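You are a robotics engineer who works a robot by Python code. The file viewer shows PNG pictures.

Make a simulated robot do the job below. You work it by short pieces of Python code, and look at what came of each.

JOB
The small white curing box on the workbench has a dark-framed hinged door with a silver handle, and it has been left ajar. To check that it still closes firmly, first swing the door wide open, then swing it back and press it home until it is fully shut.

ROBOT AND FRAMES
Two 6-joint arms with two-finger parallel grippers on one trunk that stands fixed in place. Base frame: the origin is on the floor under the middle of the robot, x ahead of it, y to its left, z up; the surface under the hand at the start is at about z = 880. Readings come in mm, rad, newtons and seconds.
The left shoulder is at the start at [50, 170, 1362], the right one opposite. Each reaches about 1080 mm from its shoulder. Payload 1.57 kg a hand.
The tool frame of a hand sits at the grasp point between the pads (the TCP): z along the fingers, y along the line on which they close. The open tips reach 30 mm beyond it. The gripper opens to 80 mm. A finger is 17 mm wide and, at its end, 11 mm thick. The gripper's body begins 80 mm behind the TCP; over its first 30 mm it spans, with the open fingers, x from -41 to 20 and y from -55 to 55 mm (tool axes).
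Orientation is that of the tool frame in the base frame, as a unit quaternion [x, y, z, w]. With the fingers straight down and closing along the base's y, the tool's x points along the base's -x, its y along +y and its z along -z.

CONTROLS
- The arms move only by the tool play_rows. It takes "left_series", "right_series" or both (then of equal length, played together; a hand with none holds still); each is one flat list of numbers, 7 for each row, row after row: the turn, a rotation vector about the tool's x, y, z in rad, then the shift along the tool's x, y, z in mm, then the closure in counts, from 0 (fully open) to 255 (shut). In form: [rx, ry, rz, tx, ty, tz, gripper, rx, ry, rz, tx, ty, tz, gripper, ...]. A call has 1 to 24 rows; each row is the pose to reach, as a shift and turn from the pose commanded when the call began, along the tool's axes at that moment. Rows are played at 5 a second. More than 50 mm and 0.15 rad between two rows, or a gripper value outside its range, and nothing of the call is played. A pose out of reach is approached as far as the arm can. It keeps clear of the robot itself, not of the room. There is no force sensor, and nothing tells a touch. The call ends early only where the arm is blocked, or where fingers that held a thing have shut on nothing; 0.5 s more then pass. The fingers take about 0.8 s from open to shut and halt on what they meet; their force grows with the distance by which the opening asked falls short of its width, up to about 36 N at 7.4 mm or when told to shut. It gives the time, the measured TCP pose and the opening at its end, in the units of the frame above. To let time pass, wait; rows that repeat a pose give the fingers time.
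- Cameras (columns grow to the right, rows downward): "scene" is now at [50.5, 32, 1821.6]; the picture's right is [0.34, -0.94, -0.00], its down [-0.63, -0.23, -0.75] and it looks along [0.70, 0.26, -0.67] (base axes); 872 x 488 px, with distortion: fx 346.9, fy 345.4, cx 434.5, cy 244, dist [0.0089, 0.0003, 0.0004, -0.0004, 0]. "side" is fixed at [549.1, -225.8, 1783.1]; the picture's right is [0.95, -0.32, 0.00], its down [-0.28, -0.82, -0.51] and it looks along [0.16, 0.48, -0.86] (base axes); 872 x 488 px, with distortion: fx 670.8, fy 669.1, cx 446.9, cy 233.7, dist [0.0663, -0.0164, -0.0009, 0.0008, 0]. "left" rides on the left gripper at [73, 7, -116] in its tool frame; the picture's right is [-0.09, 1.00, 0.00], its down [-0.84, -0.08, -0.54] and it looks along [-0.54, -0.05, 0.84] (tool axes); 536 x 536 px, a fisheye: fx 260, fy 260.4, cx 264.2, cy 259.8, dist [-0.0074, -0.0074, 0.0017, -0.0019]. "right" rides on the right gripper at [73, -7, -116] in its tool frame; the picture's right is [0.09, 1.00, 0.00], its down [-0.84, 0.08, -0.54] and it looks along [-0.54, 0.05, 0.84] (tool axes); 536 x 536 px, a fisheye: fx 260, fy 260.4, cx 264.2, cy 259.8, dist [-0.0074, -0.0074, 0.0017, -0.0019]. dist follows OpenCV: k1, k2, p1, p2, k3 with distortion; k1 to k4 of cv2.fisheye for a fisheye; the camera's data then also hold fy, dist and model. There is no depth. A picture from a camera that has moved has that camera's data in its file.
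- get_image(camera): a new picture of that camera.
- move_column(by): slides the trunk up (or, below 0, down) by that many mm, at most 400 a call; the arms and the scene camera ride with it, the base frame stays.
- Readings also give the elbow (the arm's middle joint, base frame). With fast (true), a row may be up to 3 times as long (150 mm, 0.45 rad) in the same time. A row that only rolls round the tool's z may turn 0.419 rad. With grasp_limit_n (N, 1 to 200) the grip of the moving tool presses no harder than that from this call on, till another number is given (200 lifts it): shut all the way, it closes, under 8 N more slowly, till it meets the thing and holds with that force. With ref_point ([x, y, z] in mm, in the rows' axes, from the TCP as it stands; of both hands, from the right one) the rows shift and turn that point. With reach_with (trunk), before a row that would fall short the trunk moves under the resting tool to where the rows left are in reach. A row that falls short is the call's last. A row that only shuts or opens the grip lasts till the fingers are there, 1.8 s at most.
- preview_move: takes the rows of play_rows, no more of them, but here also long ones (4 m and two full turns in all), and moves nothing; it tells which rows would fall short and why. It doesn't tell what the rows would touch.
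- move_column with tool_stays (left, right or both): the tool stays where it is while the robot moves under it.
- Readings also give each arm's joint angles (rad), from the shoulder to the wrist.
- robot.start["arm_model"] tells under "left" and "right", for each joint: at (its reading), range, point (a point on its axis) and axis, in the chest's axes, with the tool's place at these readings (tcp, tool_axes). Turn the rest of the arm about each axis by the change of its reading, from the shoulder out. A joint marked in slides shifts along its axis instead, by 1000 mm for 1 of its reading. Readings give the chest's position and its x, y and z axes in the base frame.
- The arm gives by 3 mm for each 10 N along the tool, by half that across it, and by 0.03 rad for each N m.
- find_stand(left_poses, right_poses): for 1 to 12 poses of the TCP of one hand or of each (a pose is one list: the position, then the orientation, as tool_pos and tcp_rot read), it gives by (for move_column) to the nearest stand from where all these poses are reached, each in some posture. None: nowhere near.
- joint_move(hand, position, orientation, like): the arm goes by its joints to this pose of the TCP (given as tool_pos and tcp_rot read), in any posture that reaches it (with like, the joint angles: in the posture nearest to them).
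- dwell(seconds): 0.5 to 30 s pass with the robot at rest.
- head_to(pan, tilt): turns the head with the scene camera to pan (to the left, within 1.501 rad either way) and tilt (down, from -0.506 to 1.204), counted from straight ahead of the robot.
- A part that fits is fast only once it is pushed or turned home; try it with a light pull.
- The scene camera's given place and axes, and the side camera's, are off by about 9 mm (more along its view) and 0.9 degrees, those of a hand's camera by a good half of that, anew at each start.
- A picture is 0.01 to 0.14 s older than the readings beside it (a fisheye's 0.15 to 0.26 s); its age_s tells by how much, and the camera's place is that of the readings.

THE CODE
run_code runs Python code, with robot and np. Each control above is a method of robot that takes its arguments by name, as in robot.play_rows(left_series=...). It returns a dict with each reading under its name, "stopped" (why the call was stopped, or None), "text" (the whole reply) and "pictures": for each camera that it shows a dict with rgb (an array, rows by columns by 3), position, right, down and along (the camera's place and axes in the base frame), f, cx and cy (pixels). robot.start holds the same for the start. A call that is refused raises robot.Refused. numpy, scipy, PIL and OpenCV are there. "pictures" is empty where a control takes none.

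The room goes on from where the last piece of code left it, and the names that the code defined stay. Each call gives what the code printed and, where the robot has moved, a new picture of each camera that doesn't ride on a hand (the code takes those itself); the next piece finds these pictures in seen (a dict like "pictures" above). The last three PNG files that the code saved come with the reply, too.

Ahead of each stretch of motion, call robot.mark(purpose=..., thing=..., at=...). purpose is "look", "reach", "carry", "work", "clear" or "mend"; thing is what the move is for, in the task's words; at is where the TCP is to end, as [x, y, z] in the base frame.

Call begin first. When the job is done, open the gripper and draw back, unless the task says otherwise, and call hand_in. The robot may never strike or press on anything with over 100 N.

Request:
begin()

```text
The code runs in /workdir/runs/start0.
time: 0.0
left_tool_pos: [794.4, 169.9, 1140.5]
left_tcp_rot: [-0.001, 1.0, -0.001, -0.001]
left_grip_width: 79.9
left_joint angles: [0.0, 0.0, 0.15, 0.192, 0.0, -1.571, 0.0]
left_elbow: [692.6, 169.5, 1363.1]
right_tool_pos: [629.8, -182.8, 1140.9]
right_tcp_rot: [-0.001, 1.0, 0.001, -0.001]
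right_grip_width: 80.0
right_joint angles: [0.021, 0.0, 0.089, 0.089, 0.0, -1.571, -0.021]
right_elbow: [527.6, -179.2, 1361.4]
trunk travel left (down, up): [-867.0, 103.0]
chest position: [1.3, 1.1, 1361.3]
chest axes: [[1.0, 0.0, -0.0015], [0.0, 1.0, 0.0], [0.0015, 0.0, 1.0]]
head pan, tilt: [0.351, 0.728]
at 0 s; pictures: scene, side
```

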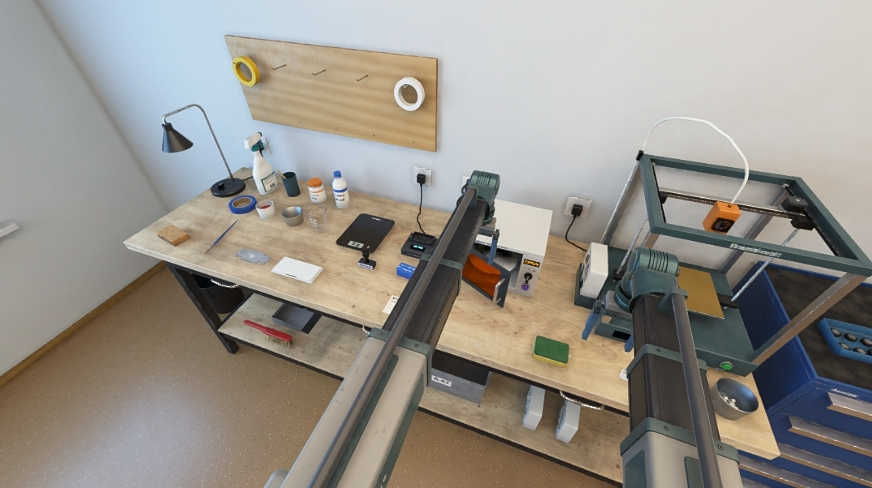

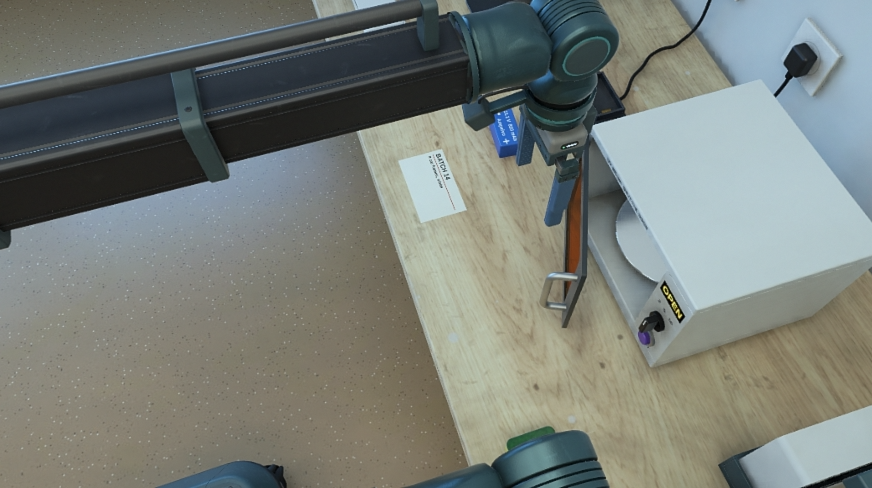

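```python
import numpy as np, cv2
from PIL import Image
print(robot.start.keys())
print(robot.start['arm_model'])
P={}
for c in ['scene','side','left','right']:
    r=robot.get_image(camera=c)
    P[c]=r['pictures'][c]
    print(c,{k:v for k,v in P[c].items() if k!='rgb'})
    Image.fromarray(P[c]['rgb']).save(f'{c}0.png')
def crop(p,box,s,name):
    im=Image.fromarray(p['rgb']).crop(box); im=im.resize((im.width*s,im.height*s),Image.LANCZOS); im.save(name)
crop(P['side'],(480,60,872,400),3,'a.png')
crop(P['left'],(0,0,536,536),2,'b.png')
crop(P['right'],(0,0,536,536),2,'c.png')
```

```text
dict_keys(['stopped', 'text', 'time', 'left_tool_pos', 'left_tcp_rot', 'left_grip_width', 'left_joint angles', 'left_elbow', 'right_tool_pos', 'right_tcp_rot', 'right_grip_width', 'right_joint angles', 'right_elbow', 'trunk travel left (down, up)', 'chest position', 'chest axes', 'head pan, tilt', 'pictures', 'arm_model'])
{'left': {'at': [0.0, 0.0, 0.14957, 0.19216, 0.0, -1.57027, 0.0], 'range': [[-1.8675, 1.8675], [0.0, 0.0], [0.0, 0.24435], [0.0, 0.24435], [-2.86234, 2.86234], [-2.00713, 2.00713], [-3.00197, 3.00197]], 'point': [[48.1, 170.0, -109.2], [47.9, 170.0, 0.8], [477.6, 170.0, 1.5], [689.8, 170.0, 1.8], [689.8, 170.0, 1.8], [789.8, 170.0, 1.9], [789.9, 170.0, -63.1]], 'axis': [[-0.0015, 0.0, 1.0], [0.0, 0.0, 0.0], [1.0, 0.0, 0.0015], [1.0, 0.0, 0.0015], [-1.0, 0.0, -0.0015], [0.0, -1.0, 0.0], [-0.002, 0.0, 1.0]], 'slides': [False, False, True, True, False, False, False], 'tcp': [790.2, 170.0, -218.1], 'tool_axes': [[-1.0, 0.0, -0.002], [0.0, 1.0, 0.0], [0.002, 0.0, -1.0]]}, 'right': {'at': [0.02164, 0.00017, 0.08936, 0.08936, 0.0, -1.57027, -0.02147], 'range': [[-1.8675, 1.8675], [0.0, 0.0], [0.0, 0.24435], [0.0, 0.24435], [-2.86234, 2.86234], [-2.00713, 2.00713], [-3.00197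, 3.00197]], 'point': [[48.1, -170.0, -109.2], [47.9, -170.0, 0.8], [417.2, -177.9, 1.4], [526.5, -180.3, 1.5], [526.5, -180.3, 1.5], [626.5, -182.5, 1.7], [626.6, -182.5, -63.3]], 'axis': [[0.0015, 0.0, -1.0], [0.0, 0.0, 0.0], [0.9998, -0.0216, 0.0015], [0.9998, -0.0216, 0.0015], [0.9998, -0.0216, 0.0015], [-0.0216, -0.9998, 0.0], [0.002, -0.0001, -1.0]], 'slides': [False, False, True, True, False, False, False], 'tcp': [626.9, -182.5, -218.3], 'tool_axes': [[-1.0, 0.0, -0.002], [0.0, 1.0, -0.0001], [0.002, -0.0001, -1.0]]}}
scene {'position': array([  50.5,   32. , 1821.6]), 'right': array([ 3.430e-01, -9.393e-01, -5.000e-04]), 'down': array([-0.6261, -0.2282, -0.7456]), 'along': array([ 0.7002,  0.2561, -0.6664]), 'f': 346.9, 'cx': 434.5, 'cy': 244.0, 'fy': 345.4, 'dist': array([ 0.0089,  0.0003,  0.0004, -0.0004,  0.    ]), 'model': 'radial', 'age_s': 0.033}
side {'position': array([ 549.1, -225.8, 1783.1]), 'right': array([ 0.947 , -0.3212,  0.    ]), 'down': array([-0.2766, -0.8156, -0.5082]), 'along': array([ 0.1632,  0.4812, -0.8613]), 'f': 670.8, 'cx': 446.9, 'cy': 233.7, 'fy': 669.1, 'dist': array([ 0.0663, -0.0164, -0.0009,  0.0008,  0.    ]), 'model': 'radial', 'age_s': 0.045}
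left {'position': array([ 721.7,  176.5, 1254.4]), 'right': array([0.0922, 0.9958, 0.    ]), 'down': array([ 0.8368, -0.0774,  0.542 ]), 'along': array([ 0.5397, -0.05  , -0.8403]), 'f': 260.0, 'cx': 264.2, 'cy': 259.8, 'fy': 260.4, 'dist': array([-0.0074, -0.0074,  0.0017, -0.0019]), 'model': 'fisheye', 'age_s': 0.158}
right {'position': array([ 557.6, -189.3, 1257.5]), 'right': array([-9.160e-02,  9.958e-01, -6.000e-04]), 'down': array([0.8381, 0.0774, 0.54  ]), 'along': array([ 0.5377,  0.049 , -0.8416]), 'f': 260.0, 'cx': 264.2, 'cy': 259.8, 'fy': 260.4, 'dist': array([-0.0074, -0.0074,  0.0017, -0.0019]), 'model': 'fisheye', 'age_s': 0.238}
at 0 s; pictures: a.png, b.png, c.png
```

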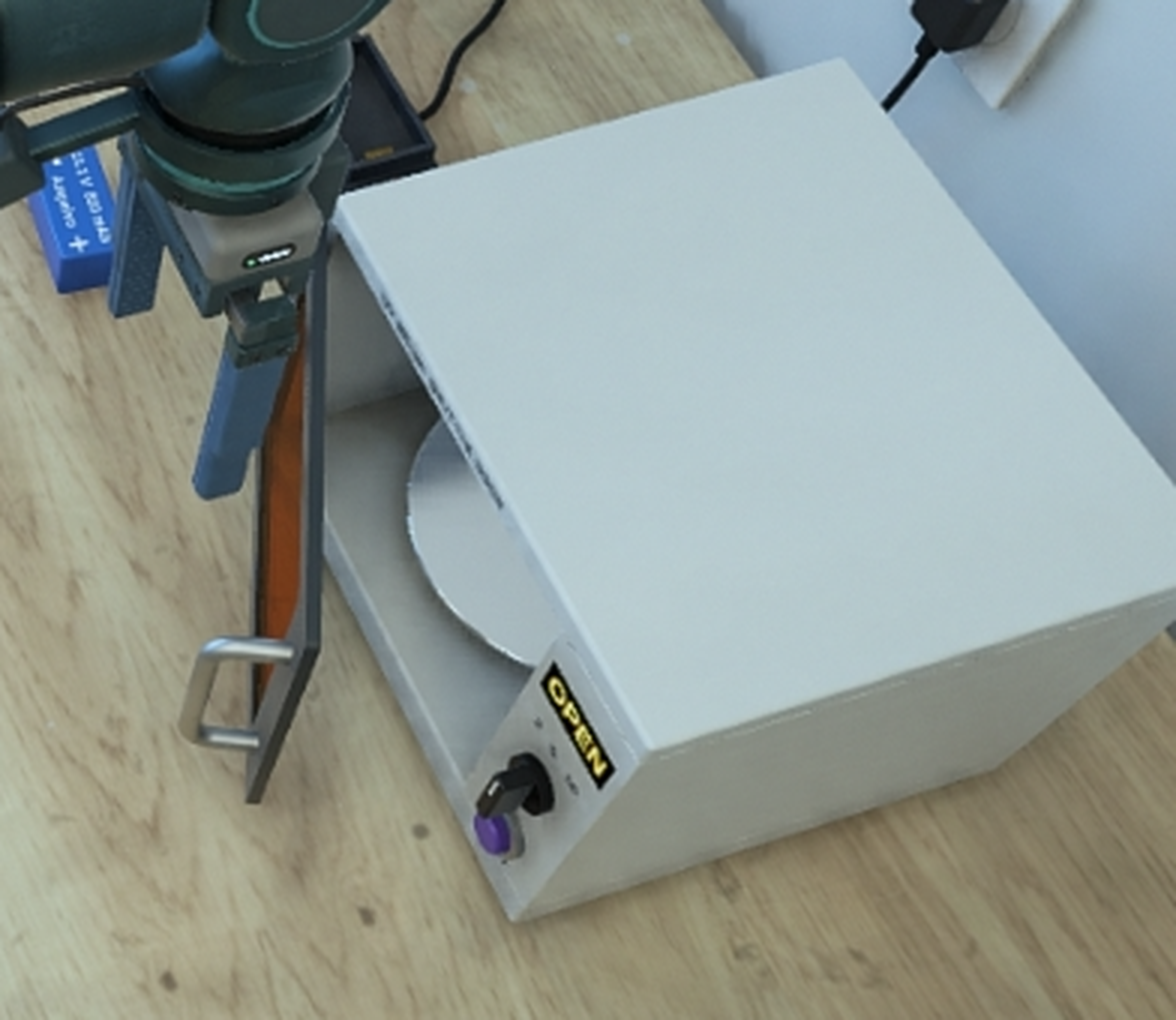

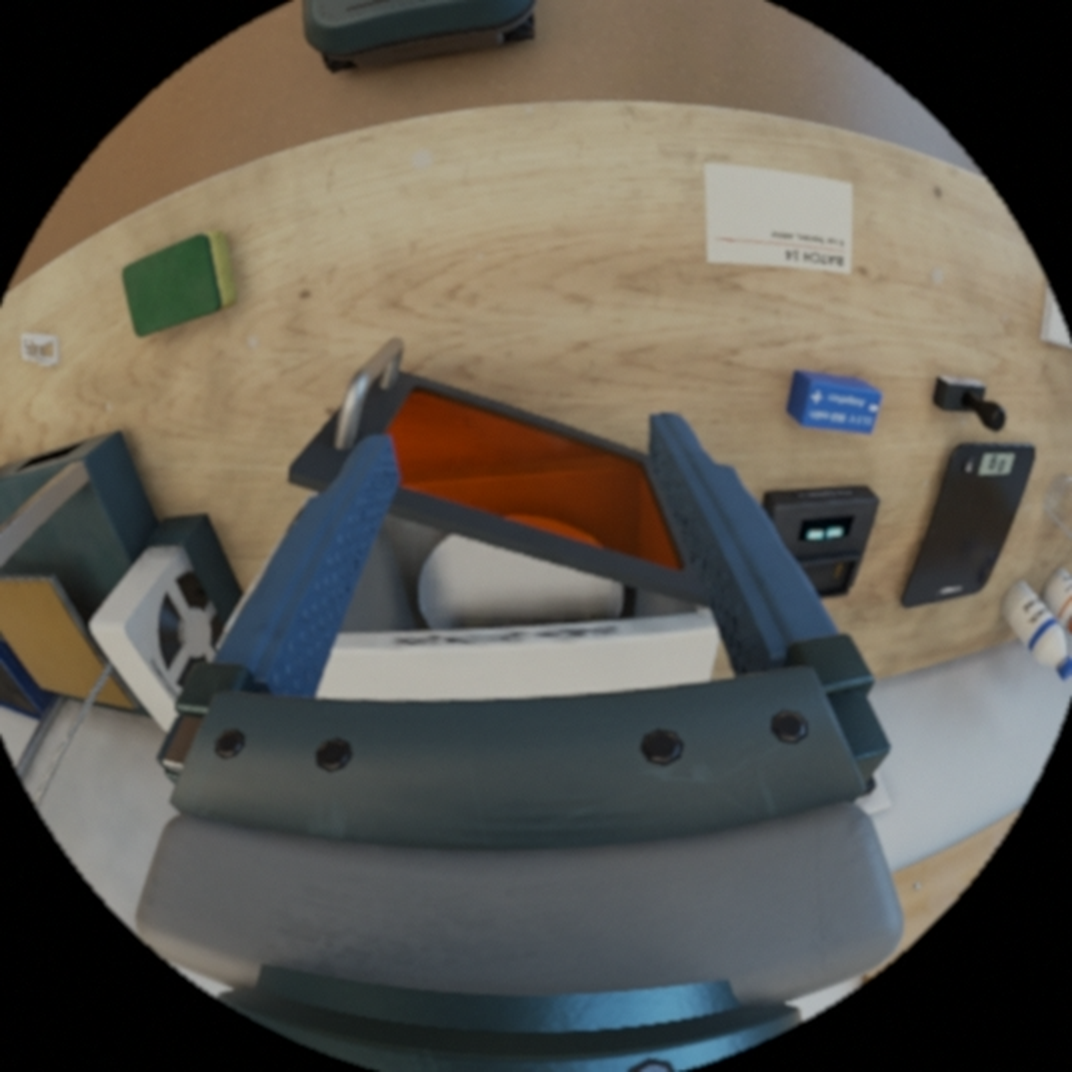

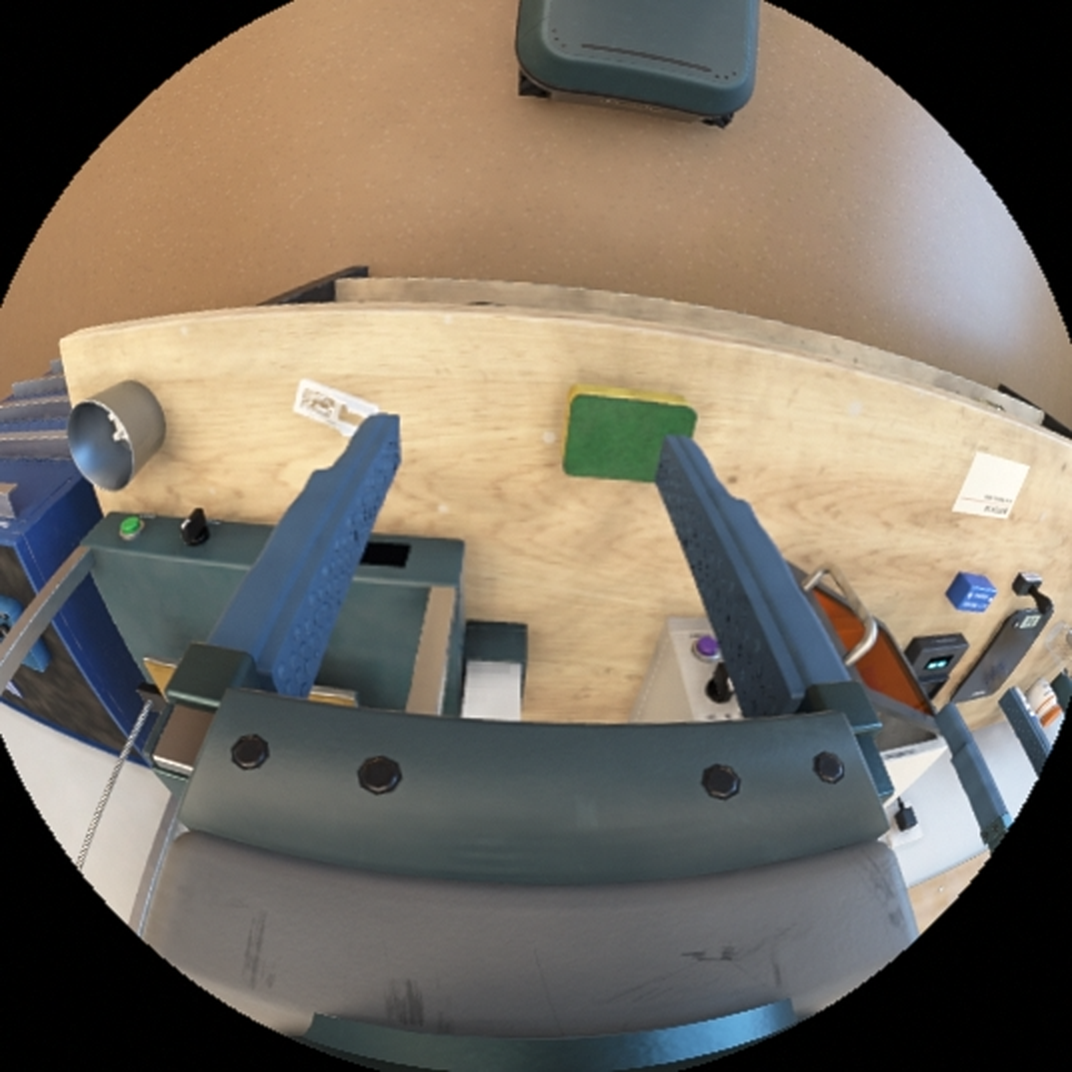

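```python
def gridcrop(p,box,s,name,step=10):
    im=Image.fromarray(p['rgb']).crop(box); im=im.resize((im.width*s,im.height*s),Image.BICUBIC)
    a=np.array(im).copy()
    for x in range((box[0]//step+1)*step,box[2],step):
        X=int((x-box[0]+0.5)*s); cv2.line(a,(X,0),(X,8),(255,0,0),1); cv2.putText(a,str(x),(X-12,20),0,0.35,(255,0,0),1)
    for y in range((box[1]//step+1)*step,box[3],step):
        Y=int((y-box[1]+0.5)*s); cv2.line(a,(0,Y),(8,Y),(255,0,0),1); cv2.putText(a,str(y),(10,Y+4),0,0.35,(255,0,0),1)
    Image.fromarray(a).save(name)
gridcrop(P['scene'],(440,180,570,320),8,'a.png')
gridcrop(P['side'],(520,100,700,380),4,'b.png')
gridcrop(P['left'],(130,150,380,360),5,'c.png')
```

```text
at 0 s; pictures: a.png, b.png, c.png
```

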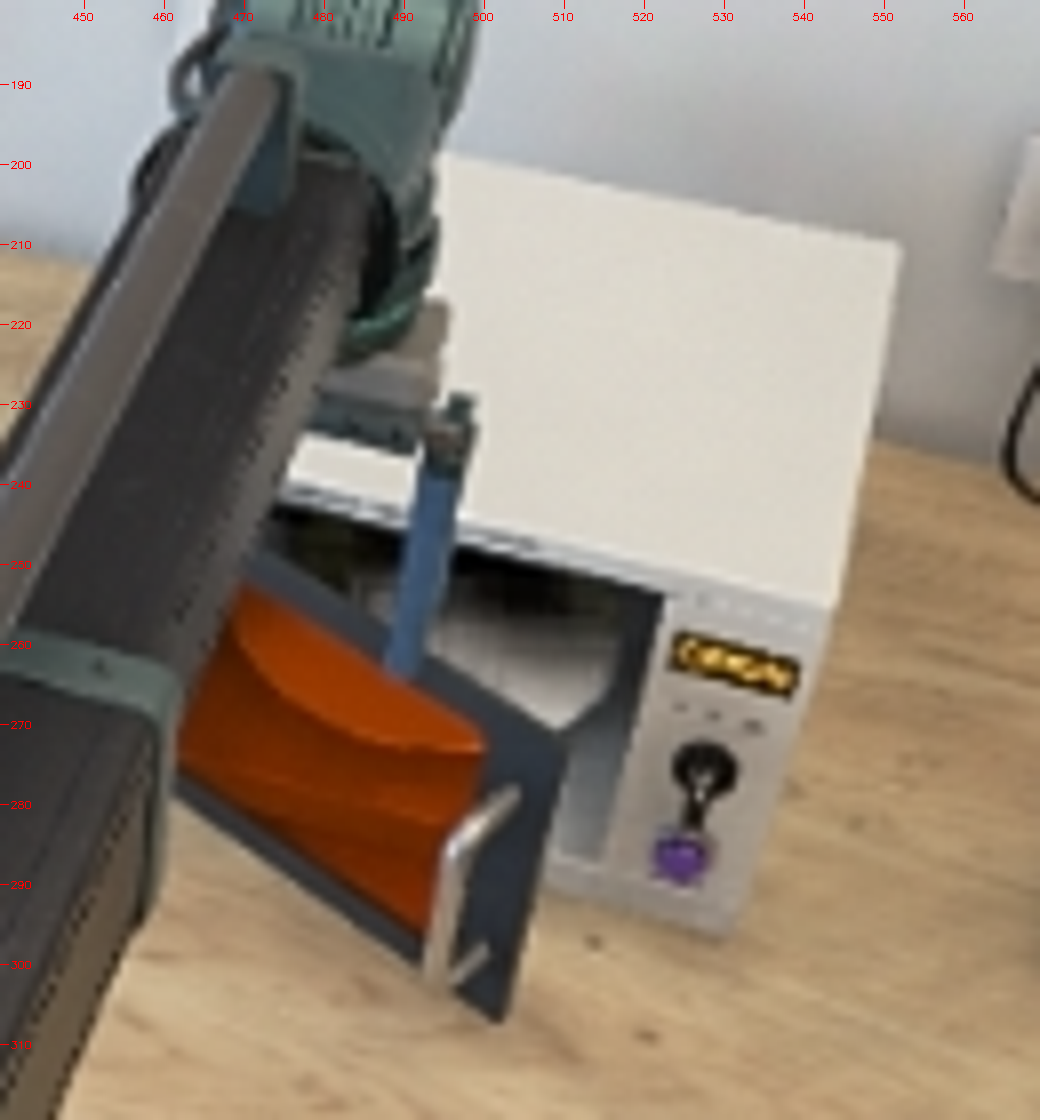

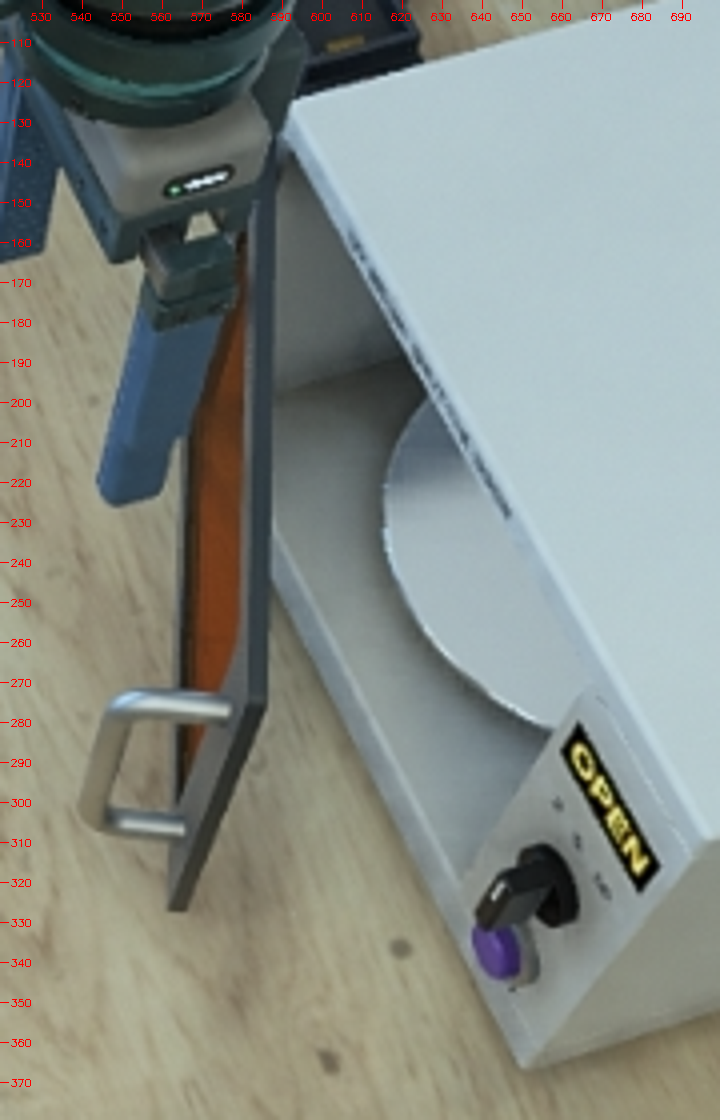

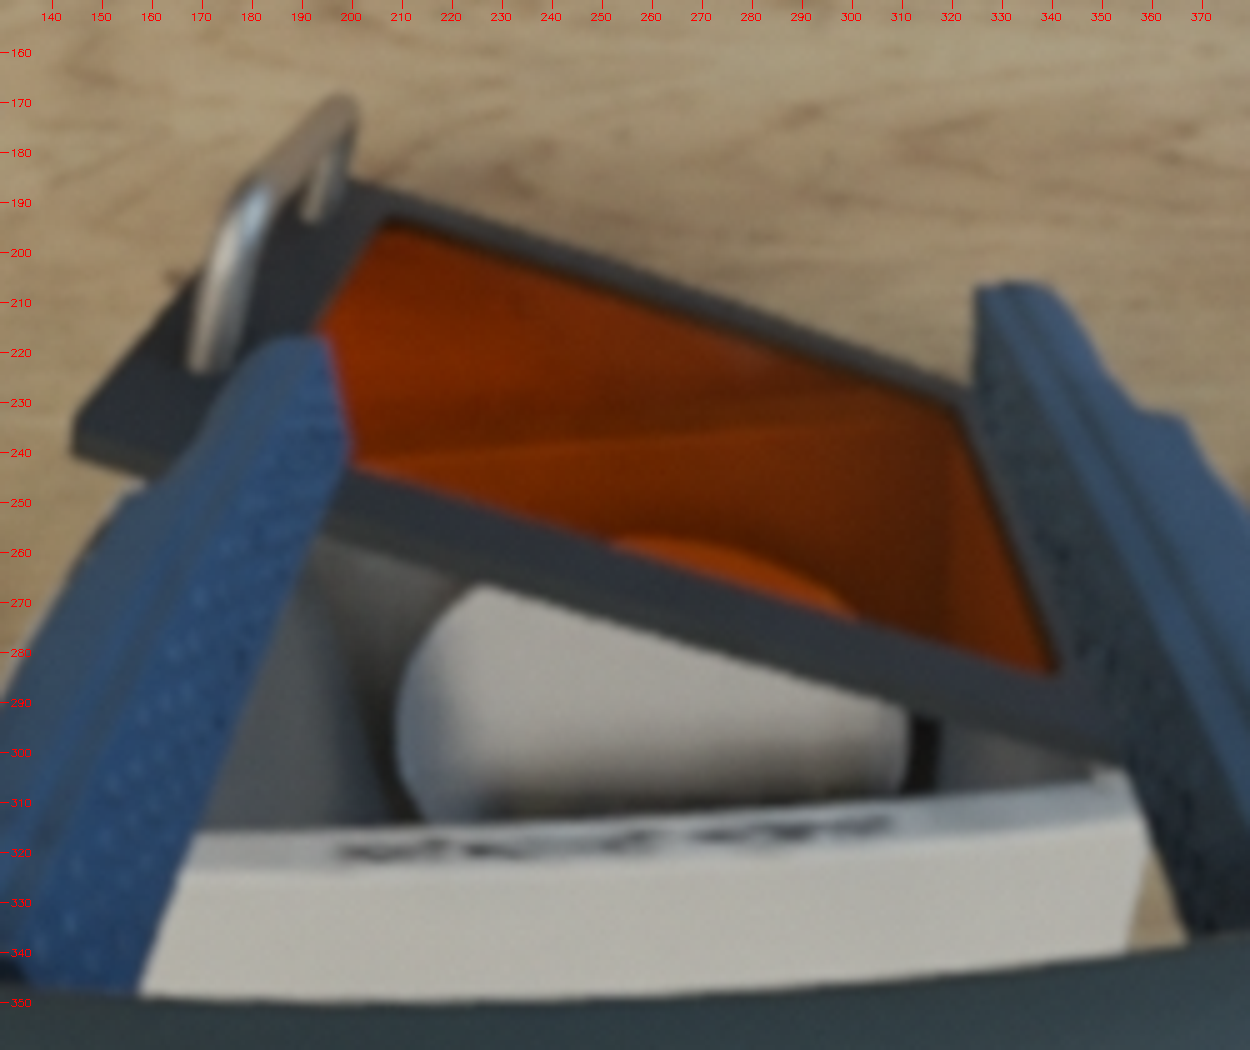

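```python
from scipy.spatial.transform import Rotation as Rot
np.set_printoptions(precision=2,suppress=True)
def KD(p): return np.array([[p['f'],0,p['cx']],[0,p['fy'],p['cy']],[0,0,1.]]),np.array(p['dist'],float)
def RM(p): return np.array([p['right'],p['down'],p['along']],float)
def ray(p,uv):
    K,D=KD(p); a=np.array(uv,float).reshape(1,1,2)
    n=(cv2.fisheye.undistortPoints(a,K,D) if p['model']=='fisheye' else cv2.undistortPoints(a,K,D)).ravel()
    d=RM(p).T@np.array([n[0],n[1],1]); return np.array(p['position'],float),d/np.linalg.norm(d)
def proj(p,X):
    K,D=KD(p); X=np.atleast_2d(np.array(X,float)); c=(X-p['position'])@RM(p).T
    if p['model']=='fisheye':
        r=np.hypot(c[:,0],c[:,1]); th=np.arctan2(r,c[:,2]); td=th*(1+D[0]*th**2+D[1]*th**4+D[2]*th**6+D[3]*th**8)
        return np.stack([K[0,0]*td*c[:,0]/r+K[0,2],K[1,1]*td*c[:,1]/r+K[1,2]],1)
    return cv2.projectPoints(c.reshape(-1,1,3),np.zeros(3),np.zeros(3),K,D)[0].reshape(-1,2)
def tri(obs):
    A=np.zeros((3,3));b=np.zeros(3)
    for p,uv in obs:
        o,d=ray(p,uv); M=np.eye(3)-np.outer(d,d); A+=M;b+=M@o
    X=np.linalg.solve(A,b)
    return X,[round(float(np.linalg.norm(np.cross(X-ray(p,uv)[0],ray(p,uv)[1]))),1) for p,uv in obs]
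def onz(p,uv,z):
    o,d=ray(p,uv); return o+d*(z-o[2])/d[2]
OBS={
'door_top_outer':{'scene':(509.5,272),'side':(581.5,275.5),'left':(145,233)},
'door_bot_outer':{'scene':(502,307),'side':(561.5,327)},
'handle_top_corner':{'scene':(496.5,286),'side':(550,275.5),'left':(180,192),'right':(436,313)},
'handle_bot_corner':{'scene':(494,301.5),'side':(543.5,304.5),'left':(198,171.5),'right':(413,284.5)},
'handle_top_root':{'scene':(503.7,278.7),'side':(577,277),'left':(171.5,222.5),'right':(424,330.5)},
'handle_bot_root':{'scene':(500,298),'side':(565.5,306),'left':(192,192.5),'right':(403.5,293.5)},
'box_top_FR':{'scene':(543.5,255),'side':(696.5,309.5)},
'box_bot_FR':{'scene':(530.5,296.5),'side':(651,366.5),'right':(334,309)},
'box_top_FL':{'side':(591,125),'left':(358.5,313.5)},
'knot1':{'scene':(513.7,297.2),'side':(619.5,336.3),'left':(165,205)},
'knot2':{'scene':(520.3,308.7),'side':(601.7,364.5),'left':(152,147)},
'card1':{'side':(466,209.5),'left':(353.5,131),'right':(476,255.5)},
'card2':{'side':(421,222.5),'left':(352.5,81.5),'right':(488.5,226)},
'card3':{'side':(399,160.5),'left':(426,91),'right':(514.5,233)},
'card4':{'side':(442,148.5),'left':(425,136),'right':(503,258.5)},
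}
for k,o in OBS.items():
    print(k,*tri([(P[c],uv) for c,uv in o.items()]))
    for a,b in [('scene','side'),('side','left'),('left','right')]:
        if a in o and b in o: print('    ',a,b,*tri([(P[a],o[a]),(P[b],o[b])]))
gridcrop(P['right'],(310,210,530,400),5,'c.png')
```

```text
door_top_outer [ 810.37   66.38 1064.56] [4.8, 8.1, 5.1]
     scene side [ 822.36   71.54 1049.54] [3.6, 3.6]
     side left [ 810.62   65.49 1069.44] [6.1, 6.1]
door_bot_outer [824.28  73.93 875.85] [5.5, 5.5]
     scene side [824.28  73.93 875.85] [5.5, 5.5]
handle_top_corner [ 785.81   95.48 1021.69] [8.3, 11.2, 5.9, 5.1]
     scene side [801.03 102.84 998.71] [6.3, 6.3]
     side left [ 788.04   93.25 1034.65] [4.9, 4.9]
     left right [ 781.7    92.69 1025.79] [3.9, 3.9]
handle_bot_corner [788.    93.19 941.31] [6.9, 9.2, 5.4, 1.8]
     scene side [802.17 100.41 917.99] [3.9, 3.9]
     side left [788.48  90.65 953.81] [5.2, 5.2]
     left right [784.02  89.94 946.39] [0.8, 0.8]
handle_top_root [ 814.08   80.92 1030.31] [7.5, 10.8, 4.4, 5.1]
     scene side [ 830.52   86.75 1007.51] [5.6, 5.6]
     side left [ 817.01   78.74 1037.3 ] [5.7, 5.7]
     left right [ 809.16   79.75 1034.58] [2.8, 2.8]
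handle_bot_root [812.68  80.61 940.34] [8.6, 12.2, 5.6, 5.2]
     scene side [830.14  87.52 913.23] [6.8, 6.8]
     side left [814.5   78.44 954.41] [6.0, 6.0]
     left right [807.46  78.32 946.41] [3.3, 3.3]
box_top_FR [ 925.34  -15.8  1058.98] [4.3, 4.3]
     scene side [ 925.34  -15.8  1058.98] [4.3, 4.3]
box_bot_FR [921.78 -10.84 860.09] [7.6, 5.5, 5.6]
     scene side [930.56 -12.08 845.7 ] [5.0, 5.0]
box_top_FL [ 917.87  262.03 1074.23] [6.5, 6.5]
     side left [ 917.87  262.03 1074.23] [6.5, 6.5]
knot1 [852.77  28.54 917.39] [14.8, 29.4, 21.8]
     scene side [909.66  44.53 842.55] [5.3, 5.3]
     side left [852.78  23.04 930.61] [24.4, 24.4]
knot2 [789.16   9.4  932.15] [2.3, 50.1, 48.4]
     scene side [866.06  13.42 842.16] [5.3, 5.3]
     side left [789.28   8.54 934.27] [49.2, 49.2]
card1 [754.53 307.79 878.45] [9.6, 4.6, 9.4]
     side left [752.4  287.68 921.54] [1.5, 1.5]
     left right [749.89 305.51 877.51] [5.5, 5.5]
card2 [679.01 308.14 878.33] [9.7, 3.5, 9.5]
     side left [683.29 293.3  910.64] [0.2, 0.2]
     left right [674.46 307.95 874.77] [5.1, 5.1]
card3 [679.   437.82 874.93] [12.2, 4.2, 10.8]
     side left [683.45 402.61 924.72] [2.9, 2.9]
     left right [673.23 438.75 870.77] [5.3, 5.3]
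card4 [755.89 441.21 870.99] [12.3, 5.7, 11.4]
     side left [746.23 374.   965.18] [2.7, 2.7]
     left right [749.48 437.23 871.32] [6.4, 6.4]
at 0 s; pictures: c.png
```

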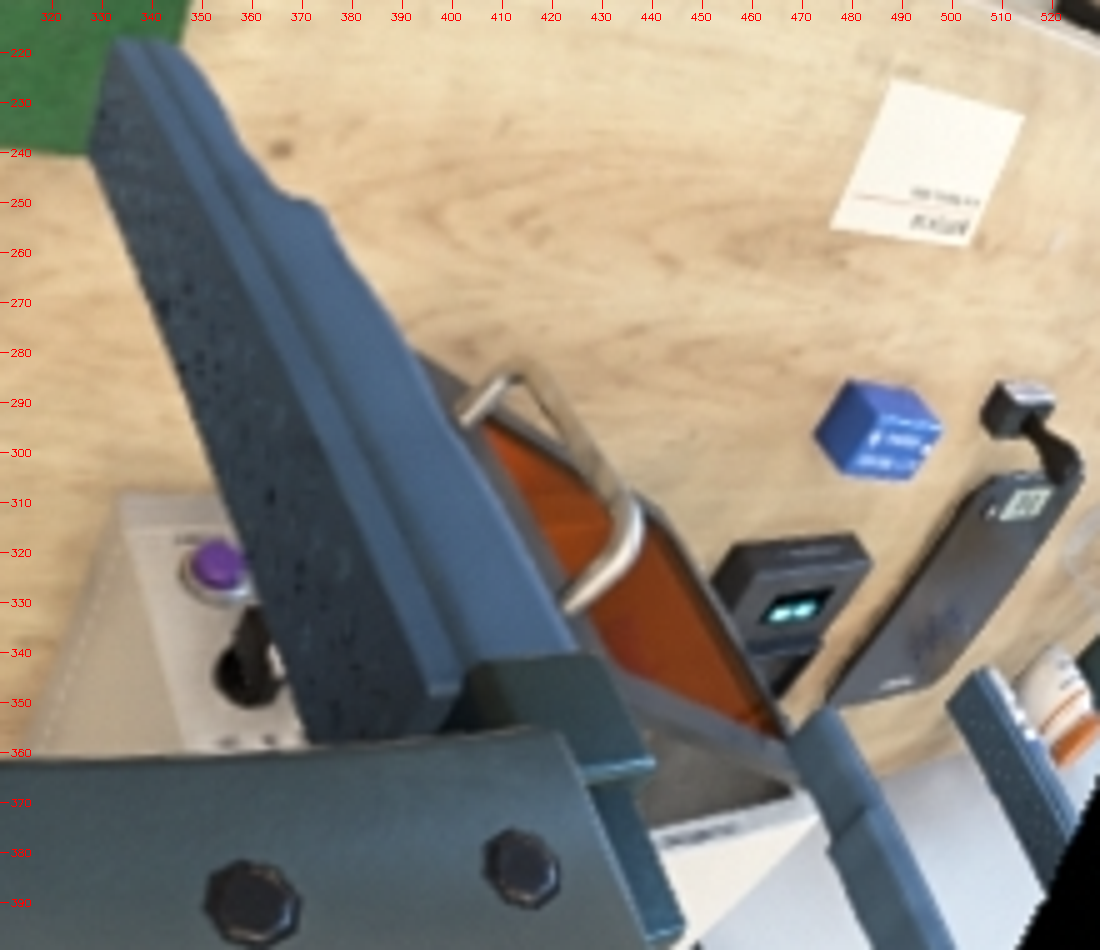

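```python
gridcrop(P['side'],(380,90,660,460),3,'a.png',20)
gridcrop(P['scene'],(370,220,670,400),4,'b.png',20)
gridcrop(P['left'],(40,40,480,260),3,'c.png',20)
for h in ['left','right']:
    T=np.array(robot.start[h+'_tool_pos']);R=Rot.from_quat(robot.start[h+'_tcp_rot']).as_matrix()
    for y in (-40,40):
        for x in (-8.5,8.5):
            X=T+R@np.array([x,y,30.])
            print(h,x,y,X,{c:proj(P[c],X)[0].round(1) for c in P})
```

```text
left -8.5 -40 [ 802.92  129.86 1110.56] {'scene': array([490.8, 256.4]), 'side': array([554., 218.]), 'left': array([204.7, 250. ]), 'right': array([467.1, 363.6])}
left 8.5 -40 [ 785.92  129.82 1110.6 ] {'scene': array([489.5, 260.1]), 'side': array([540.6, 222. ]), 'left': array([199.2, 226.7]), 'right': array([473.4, 356.3])}
left -8.5 40 [ 802.76  209.86 1110.4 ] {'scene': array([464.8, 250.2]), 'side': array([528.1, 166.2]), 'left': array([327.6, 239.8]), 'right': array([495. , 356.5])}
left 8.5 40 [ 785.76  209.82 1110.44] {'scene': array([463.2, 253.8]), 'side': array([515.3, 169.8]), 'left': array([328.2, 215.5]), 'right': array([500.7, 349.6])}
right -8.5 -40 [ 638.32 -222.72 1110.8 ] {'scene': array([621.7, 337. ]), 'side': array([542.8, 593.3]), 'left': array([-56.3, 167.4]), 'right': array([201.7, 238. ])}
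right 8.5 -40 [ 621.32 -222.76 1110.84] {'scene': array([622., 343.]), 'side': array([524.8, 600.5]), 'left': array([-57.4, 156.2]), 'right': array([201.1, 213.9])}
right -8.5 40 [ 638.16 -142.72 1110.96] {'scene': array([585.9, 327.1]), 'side': array([508.6, 499.4]), 'left': array([-41.7, 144.1]), 'right': array([323.3, 247.7])}
right 8.5 40 [ 621.16 -142.76 1111.  ] {'scene': array([585.6, 332.8]), 'side': array([491.6, 505.7]), 'left': array([-42.5, 131. ]), 'right': array([328.5, 224.5])}
at 0 s; pictures: a.png, b.png, c.png
```

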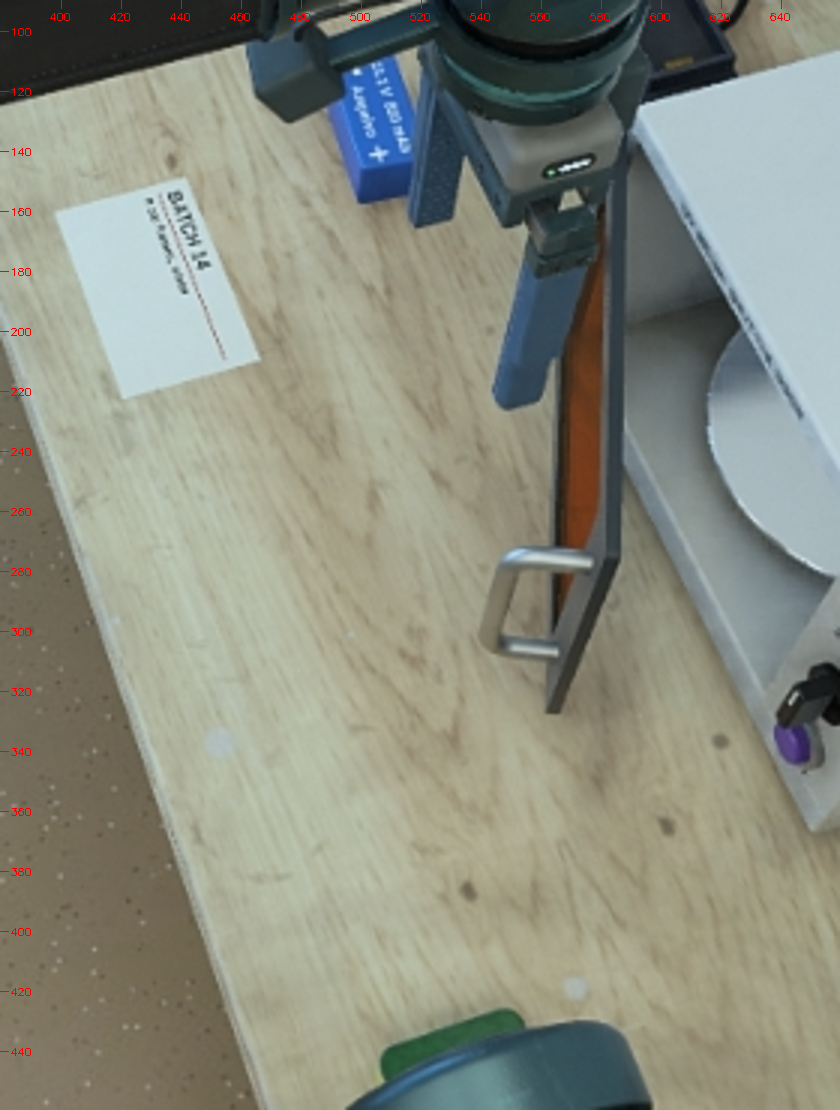

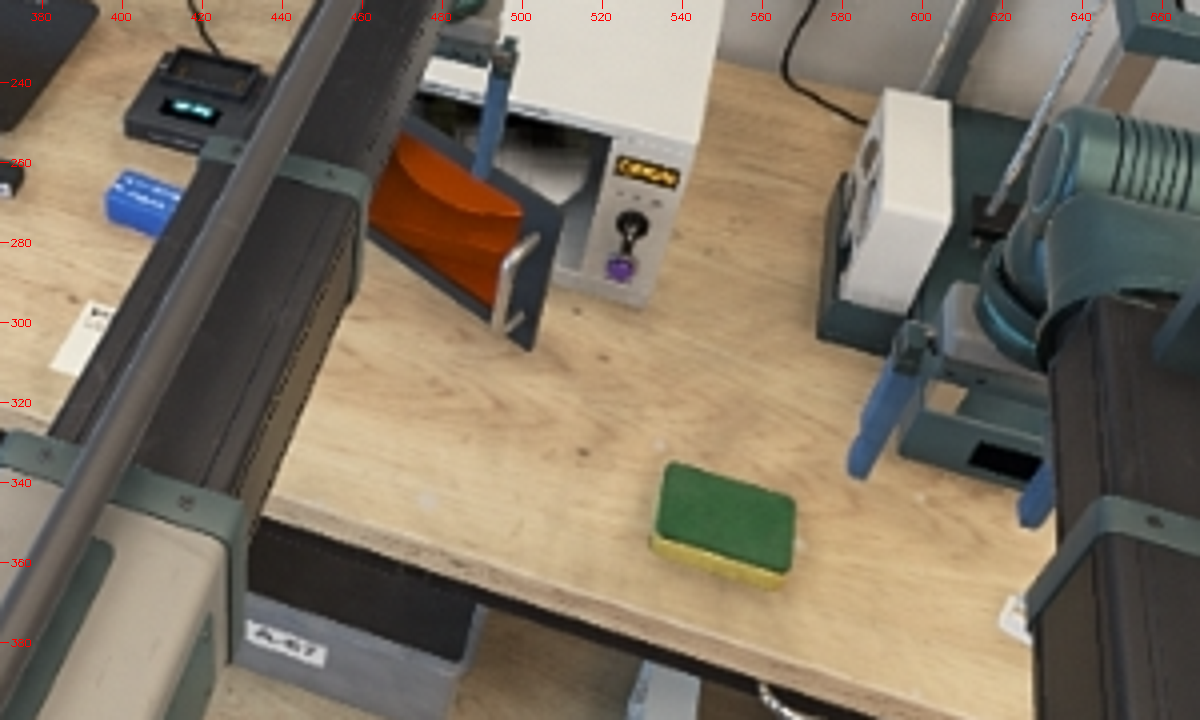

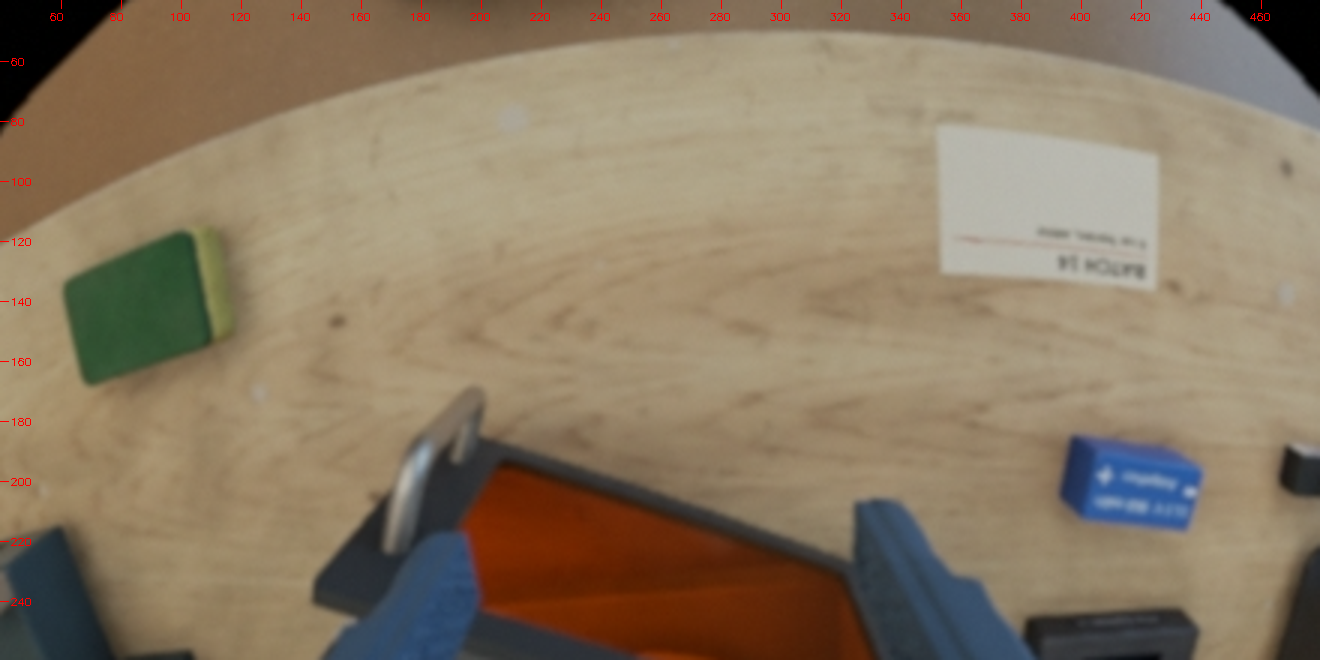

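```python
from scipy.optimize import least_squares
OBS['knot1']={'scene':(513.7,297.2),'side':(619.5,336.3)}
OBS['knot2']={'scene':(520.3,308.7),'side':(601.9,364.8),'left':(165.5,205.3)}
OBS['knot3']={'scene':(515.4,332.6),'side':(535.7,386.2),'left':(152,146.7),'right':(365.5,239.3)}
OBS['spot1']={'scene':(476.7,344.5),'side':(452.7,337.2),'left':(210.5,79.3),'right':(427.3,203.8)}
OBS['spot2']={'scene':(534.3,330.3),'side':(571.2,419),'left':(126,170.7)}
OBS['card1']={'side':(466.3,209),'left':(353.5,130.5),'right':(475.7,255.2)}
OBS['card2']={'side':(420.7,222.5),'left':(352,81),'right':(488,225.3)}
OBS['card3']={'side':(398,160.2),'left':(426,91),'right':(514.5,232.8),'scene':(382.3,311.5)}
OBS['card4']={'side':(441.3,148.5),'left':(425,136.2),'right':(503.3,258.8),'scene':(391.7,294.7)}
OBS['purple']={'scene':(524.5,286.8),'side':(642.3,337.5),'right':(353,321.5)}
OBS['box_top_BR']={'scene':(552,210)}; del OBS['box_top_BR']
tablepts=['knot1','knot2','knot3','spot1','spot2','card1','card2','card3','card4']
def toolpt(h,v,st=robot.start):
    return np.array(st[h+'_tool_pos'])+Rot.from_quat(st[h+'_tcp_rot']).apply(v)
ANCH=[('left',toolpt('left',[8.5,-40,30]),(195,217)),('left',toolpt('left',[-8.5,-40,30]),(200,240)),
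('left',toolpt('left',[8.5,40,30]),(325.3,207)),('left',toolpt('left',[-8.5,40,30]),(324,230)),
('right',toolpt('right',[8.5,40,30]),(332.5,218)),('right',toolpt('right',[-8.5,40,30]),(327.5,240)),
('right',toolpt('right',[8.5,-40,30]),(199.3,207)),('right',toolpt('right',[-8.5,-40,30]),(200,231)),
('side',toolpt('left',[8.5,40,30]),(517.5,165.3)),('side',toolpt('left',[-8.5,40,30]),(530.5,162.3)),
('side',toolpt('left',[0,-48,30]),(553,224.5)),
('right',toolpt('left',[8.5,40,30]),(505,343.5)),('right',toolpt('left',[-8.5,40,30]),(499,350.5)),
('scene',toolpt('left',[8.5,-44,30]),(489.5,264)),('scene',toolpt('right',[8.5,44,30]),(583.8,338.8)),('scene',toolpt('right',[8.5,-44,30]),(627,351.3))]
cams=list(P); names=list(OBS)
def adj(p,d):
    q=dict(p); R=Rot.from_rotvec(d[3:]).as_matrix()
    q['position']=p['position']+d[:3]
    for k in ['right','down','along']: q[k]=R@p[k]
    return q
X0=np.array([tri([(P[c],uv) for c,uv in OBS[k].items()])[0] for k in names])
def res(v,show=False):
    Q={c:adj(P[c],v[6*i:6*i+6]) for i,c in enumerate(cams)}; X=v[25:].reshape(-1,3); r=[]
    for i,c in enumerate(cams):
        s=1 if c in('scene','side') else .55
        r+=list(v[6*i:6*i+3]/(7*s))+list(v[6*i+3:6*i+6]/(0.011*s))
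    for k,x in zip(names,X):
        for c,uv in OBS[k].items():
            e=(proj(Q[c],x)[0]-uv); r+=list(e/0.7)
            if show and np.abs(e).max()>1: print(k,c,e)
        if k in tablepts: r.append((x[2]-v[24])/0.7)
    r.append((v[24]-880)/6)
    for c,x,uv in ANCH:
        e=proj(Q[c],x)[0]-uv; r+=list(e/2.)
        if show: print('anch',c,e)
    return np.array(r)
s=least_squares(res,np.r_[np.zeros(24),880,X0.ravel()],x_scale='jac',loss='soft_l1')
res(s.x,True)
print(s.x[:24].reshape(4,6)*[1,1,1,57.3,57.3,57.3],s.x[24])
XX=dict(zip(names,s.x[25:].reshape(-1,3)))
for k in names: print(k,XX[k])
DC={c:s.x[6*i:6*i+6] for i,c in enumerate(cams)}
Q={c:adj(P[c],DC[c]) for c in cams}
```

```text
door_top_outer scene [-0.3   1.57]
handle_top_corner right [-0.    1.27]
handle_bot_corner right [ 0.74 -2.02]
anch left [0.21 0.58]
anch left [0.65 1.02]
anch left [-2.14 -0.93]
anch left [-1.12  0.62]
anch right [-1.14 -2.22]
anch right [-1.19 -0.2 ]
anch right [ 1.4  -0.41]
anch right [1.64 0.51]
anch side [ 0.43 -0.  ]
anch side [ 0.32 -0.62]
anch side [-0.19 -3.36]
anch right [0.08 0.39]
anch right [0.4  0.51]
anch scene [-1.02 -0.11]
anch scene [-0.33 -0.86]
anch scene [-2.77 -1.84]
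[[19.49  4.11 -7.41 -0.23 -0.17 -0.3 ]
 [-0.96 -0.7  -3.98 -0.13  0.15  0.13]
 [ 4.71  1.95  3.64  0.15 -0.09  0.1 ]
 [ 5.2  -0.02 -1.9   0.26 -0.33 -0.8 ]] 876.0705001105237
door_top_outer [ 812.82   64.59 1065.69]
door_bot_outer [812.45  64.72 907.18]
handle_top_corner [ 790.76   92.62 1025.81]
handle_bot_corner [791.93  90.46 944.  ]
handle_top_root [ 819.3    78.36 1032.45]
handle_bot_root [817.53  78.18 944.75]
box_top_FR [ 911.08  -21.15 1080.72]
box_bot_FR [912.77 -18.8  882.23]
box_top_FL [ 909.47  255.87 1084.86]
knot1 [894.06  36.1  876.07]
knot2 [852.27   5.88 875.98]
card1 [759.65 308.55 876.13]
card2 [683.15 308.5  876.04]
card3 [683.51 437.01 876.1 ]
card4 [759.99 437.05 876.04]
knot3 [753.04   5.72 876.01]
spot1 [668.82 110.03 876.12]
spot2 [781.03 -49.79 876.1 ]
purple [902.02   9.47 928.79]
at 0 s; pictures: none, as the robot has not moved
```

```python
print('door top inner edge, left cam');
for uv in [(144,240.5),(200,258),(260,276.5),(310,291.3),(348,302.5),(355,304)]: print(onz(Q['left'],uv,1066))
print('side inner/outer')
for uv in [(586,276),(587.5,200),(588.5,150),(581,275),(582.5,200),(584,150)]: print(onz(Q['side'],uv,1066))
print('box top front')
for uv in [(168,324),(260,321),(358.5,313.5)]: print(onz(Q['left'],uv,1083))
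for uv in [(591,125),(696.5,309.5),(761,79.5)]: print(onz(Q['side'],uv,1083))
print('battery',onz(Q['left'],(393,206),876),onz(Q['left'],(397,185),876),onz(Q['side'],(499,157),876))
print('knob',tri([(Q['side'],(642,325)),(Q['scene'],(526.5,279)),(Q['right'],(360,338))]))
print('printer',tri([(Q['scene'],(574,303)),(Q['right'],(263,312))]), tri([(Q['scene'],(594,331.5)),(Q['right'],(231,270))]))
def Rdown(yaw): return Rot.from_euler('z',yaw,degrees=True)*Rot.from_quat([0,1,0,0])
cmdP=np.array(robot.start['left_tool_pos']);cmdR=Rot.from_quat(robot.start['left_tcp_rot'])
def rows(poses):
    out=[]
    for p,R,g in poses:
        out+=list((cmdR.inv()*R).as_rotvec())+list(cmdR.inv().apply(np.array(p)-cmdP))+[g]
    return [float(v) for v in out]
pl=[([792,120,1130],Rdown(-15),100),([791,92,1080],Rdown(-26),130),([791,92,1020],Rdown(-26),130),([730,200,1020],Rdown(-60),130),([720,330,1020],Rdown(-100),130),([874,60,1020],Rdown(0),130)]
print(robot.preview_move(left_series=rows(pl))['text'])
print(robot.find_stand(left_poses=[list(map(float,p))+list(R.as_quat()) for p,R,g in pl[2:]])['text'])
```

```text
door top inner edge, left cam
[ 819.47   61.39 1066.  ]
[ 842.96  110.76 1066.  ]
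[ 867.98  162.23 1066.  ]
[ 890.49  208.73 1066.  ]
[ 910.64  249.54 1066.  ]
[ 913.97  257.76 1066.  ]
side inner/outer
[ 817.72   62.05 1066.  ]
[ 864.52  159.93 1066.  ]
[ 898.74  231.86 1066.  ]
[ 812.7    65.14 1066.  ]
[ 858.58  161.95 1066.  ]
[ 893.15  233.78 1066.  ]
box top front
[ 908.85   62.15 1083.  ]
[ 908.92  158.26 1083.  ]
[ 911.19  256.44 1083.  ]
[ 910.67  257.63 1083.  ]
[ 909.72  -22.03 1083.  ]
[1159.89  254.62 1083.  ]
battery [884.61 384.62 876.  ] [846.93 388.03 876.  ] [845.41 388.73 876.  ]
knob (array([891.12,   9.18, 979.22]), [3.4, 2.2, 3.6])
printer (array([ 937.35, -161.56,  875.71]), [1.5, 1.5]) (array([ 827.72, -224.47,  889.61]), [2.2, 2.2])
left hand would fall short: row 1, 2, 3, 4, 5, 6 (row 1: the arm can't take that pose from this posture; short by 43.0 mm and 0.227 rad; no clear posture reaches the last pose from here; with reach_with the robot looks for a place from which the rows are in reach)
by: None
at 0 s; pictures: scene, side
```

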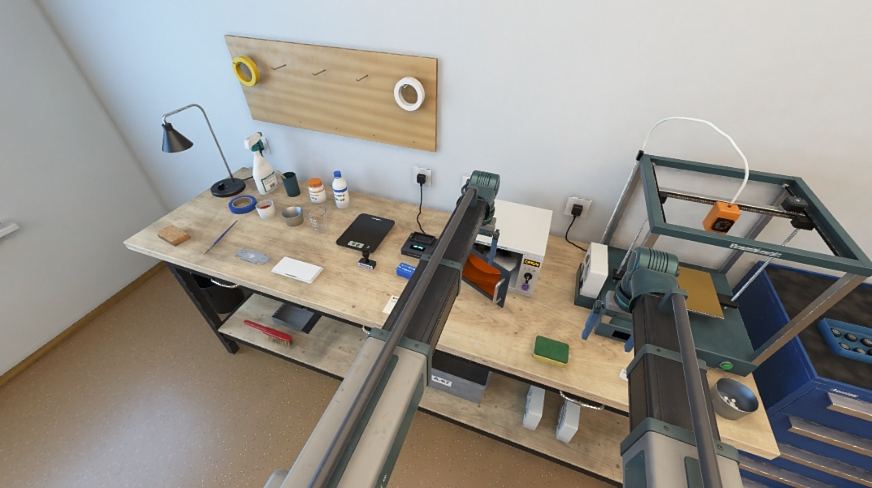

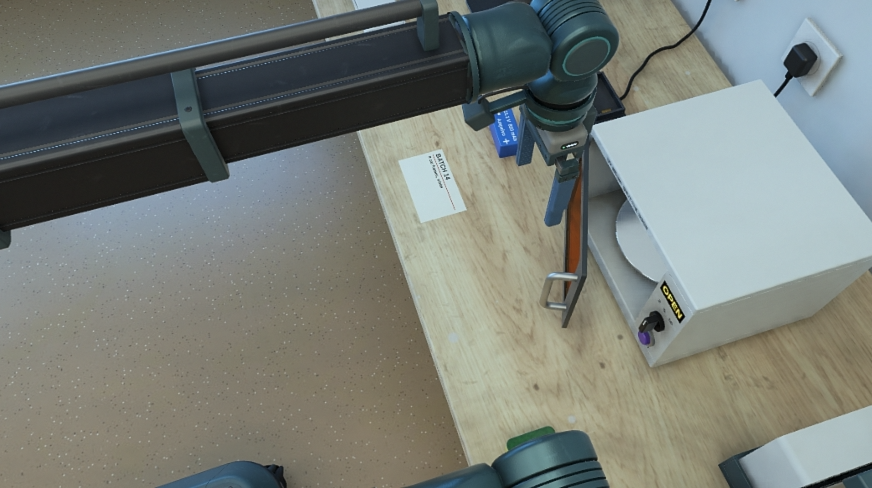

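```python
def pv(p,R,**k):
    t=robot.preview_move(left_series=rows([(p,R,0)]),**k)['text']; print(p,'|',t)
def fs(p,R,h='left'):
    return robot.find_stand(**{h+'_poses':[list(map(float,p))+list(map(float,R.as_quat()))]})['text']
for p,y in [([794,170,1140.5],-26),([791,92,1140.5],0),([791,92,1140.5],-26),([794,170,1130],0),([794,170,1100],0),([874,60,1140.5],0),([720,330,1140.5],-100),([730,200,1140.5],-60)]:
    pv(p,Rdown(y))
for p,R,g in pl: print(p,fs(p,R),fs(p,R,'right'))
```

```text
[794, 170, 1140.5] | every row is in reach
[791, 92, 1140.5] | every row is in reach
[791, 92, 1140.5] | every row is in reach
[794, 170, 1130] | left hand would fall short: row 1 (row 1: the arm can't take that pose from this posture; short by 10.0 mm and 0.0 rad; no clear posture reaches the last pose from here; with reach_with the robot looks for a place from which the rows are in reach)
[794, 170, 1100] | left hand would fall short: row 1 (row 1: the arm can't take that pose from this posture; short by 40.0 mm and 0.0 rad; no clear posture reaches the last pose from here; with reach_with the robot looks for a place from which the rows are in reach)
[874, 60, 1140.5] | every row is in reach
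[720, 330, 1140.5] | every row is in reach
[730, 200, 1140.5] | every row is in reach
[792, 120, 1130] by: None by: None
[791, 92, 1080] by: None by: None
[791, 92, 1020] by: None by: None
[730, 200, 1020] by: None by: None
[720, 330, 1020] by: None by: None
[874, 60, 1020] by: None by: None
at 0 s; pictures: scene, side
```

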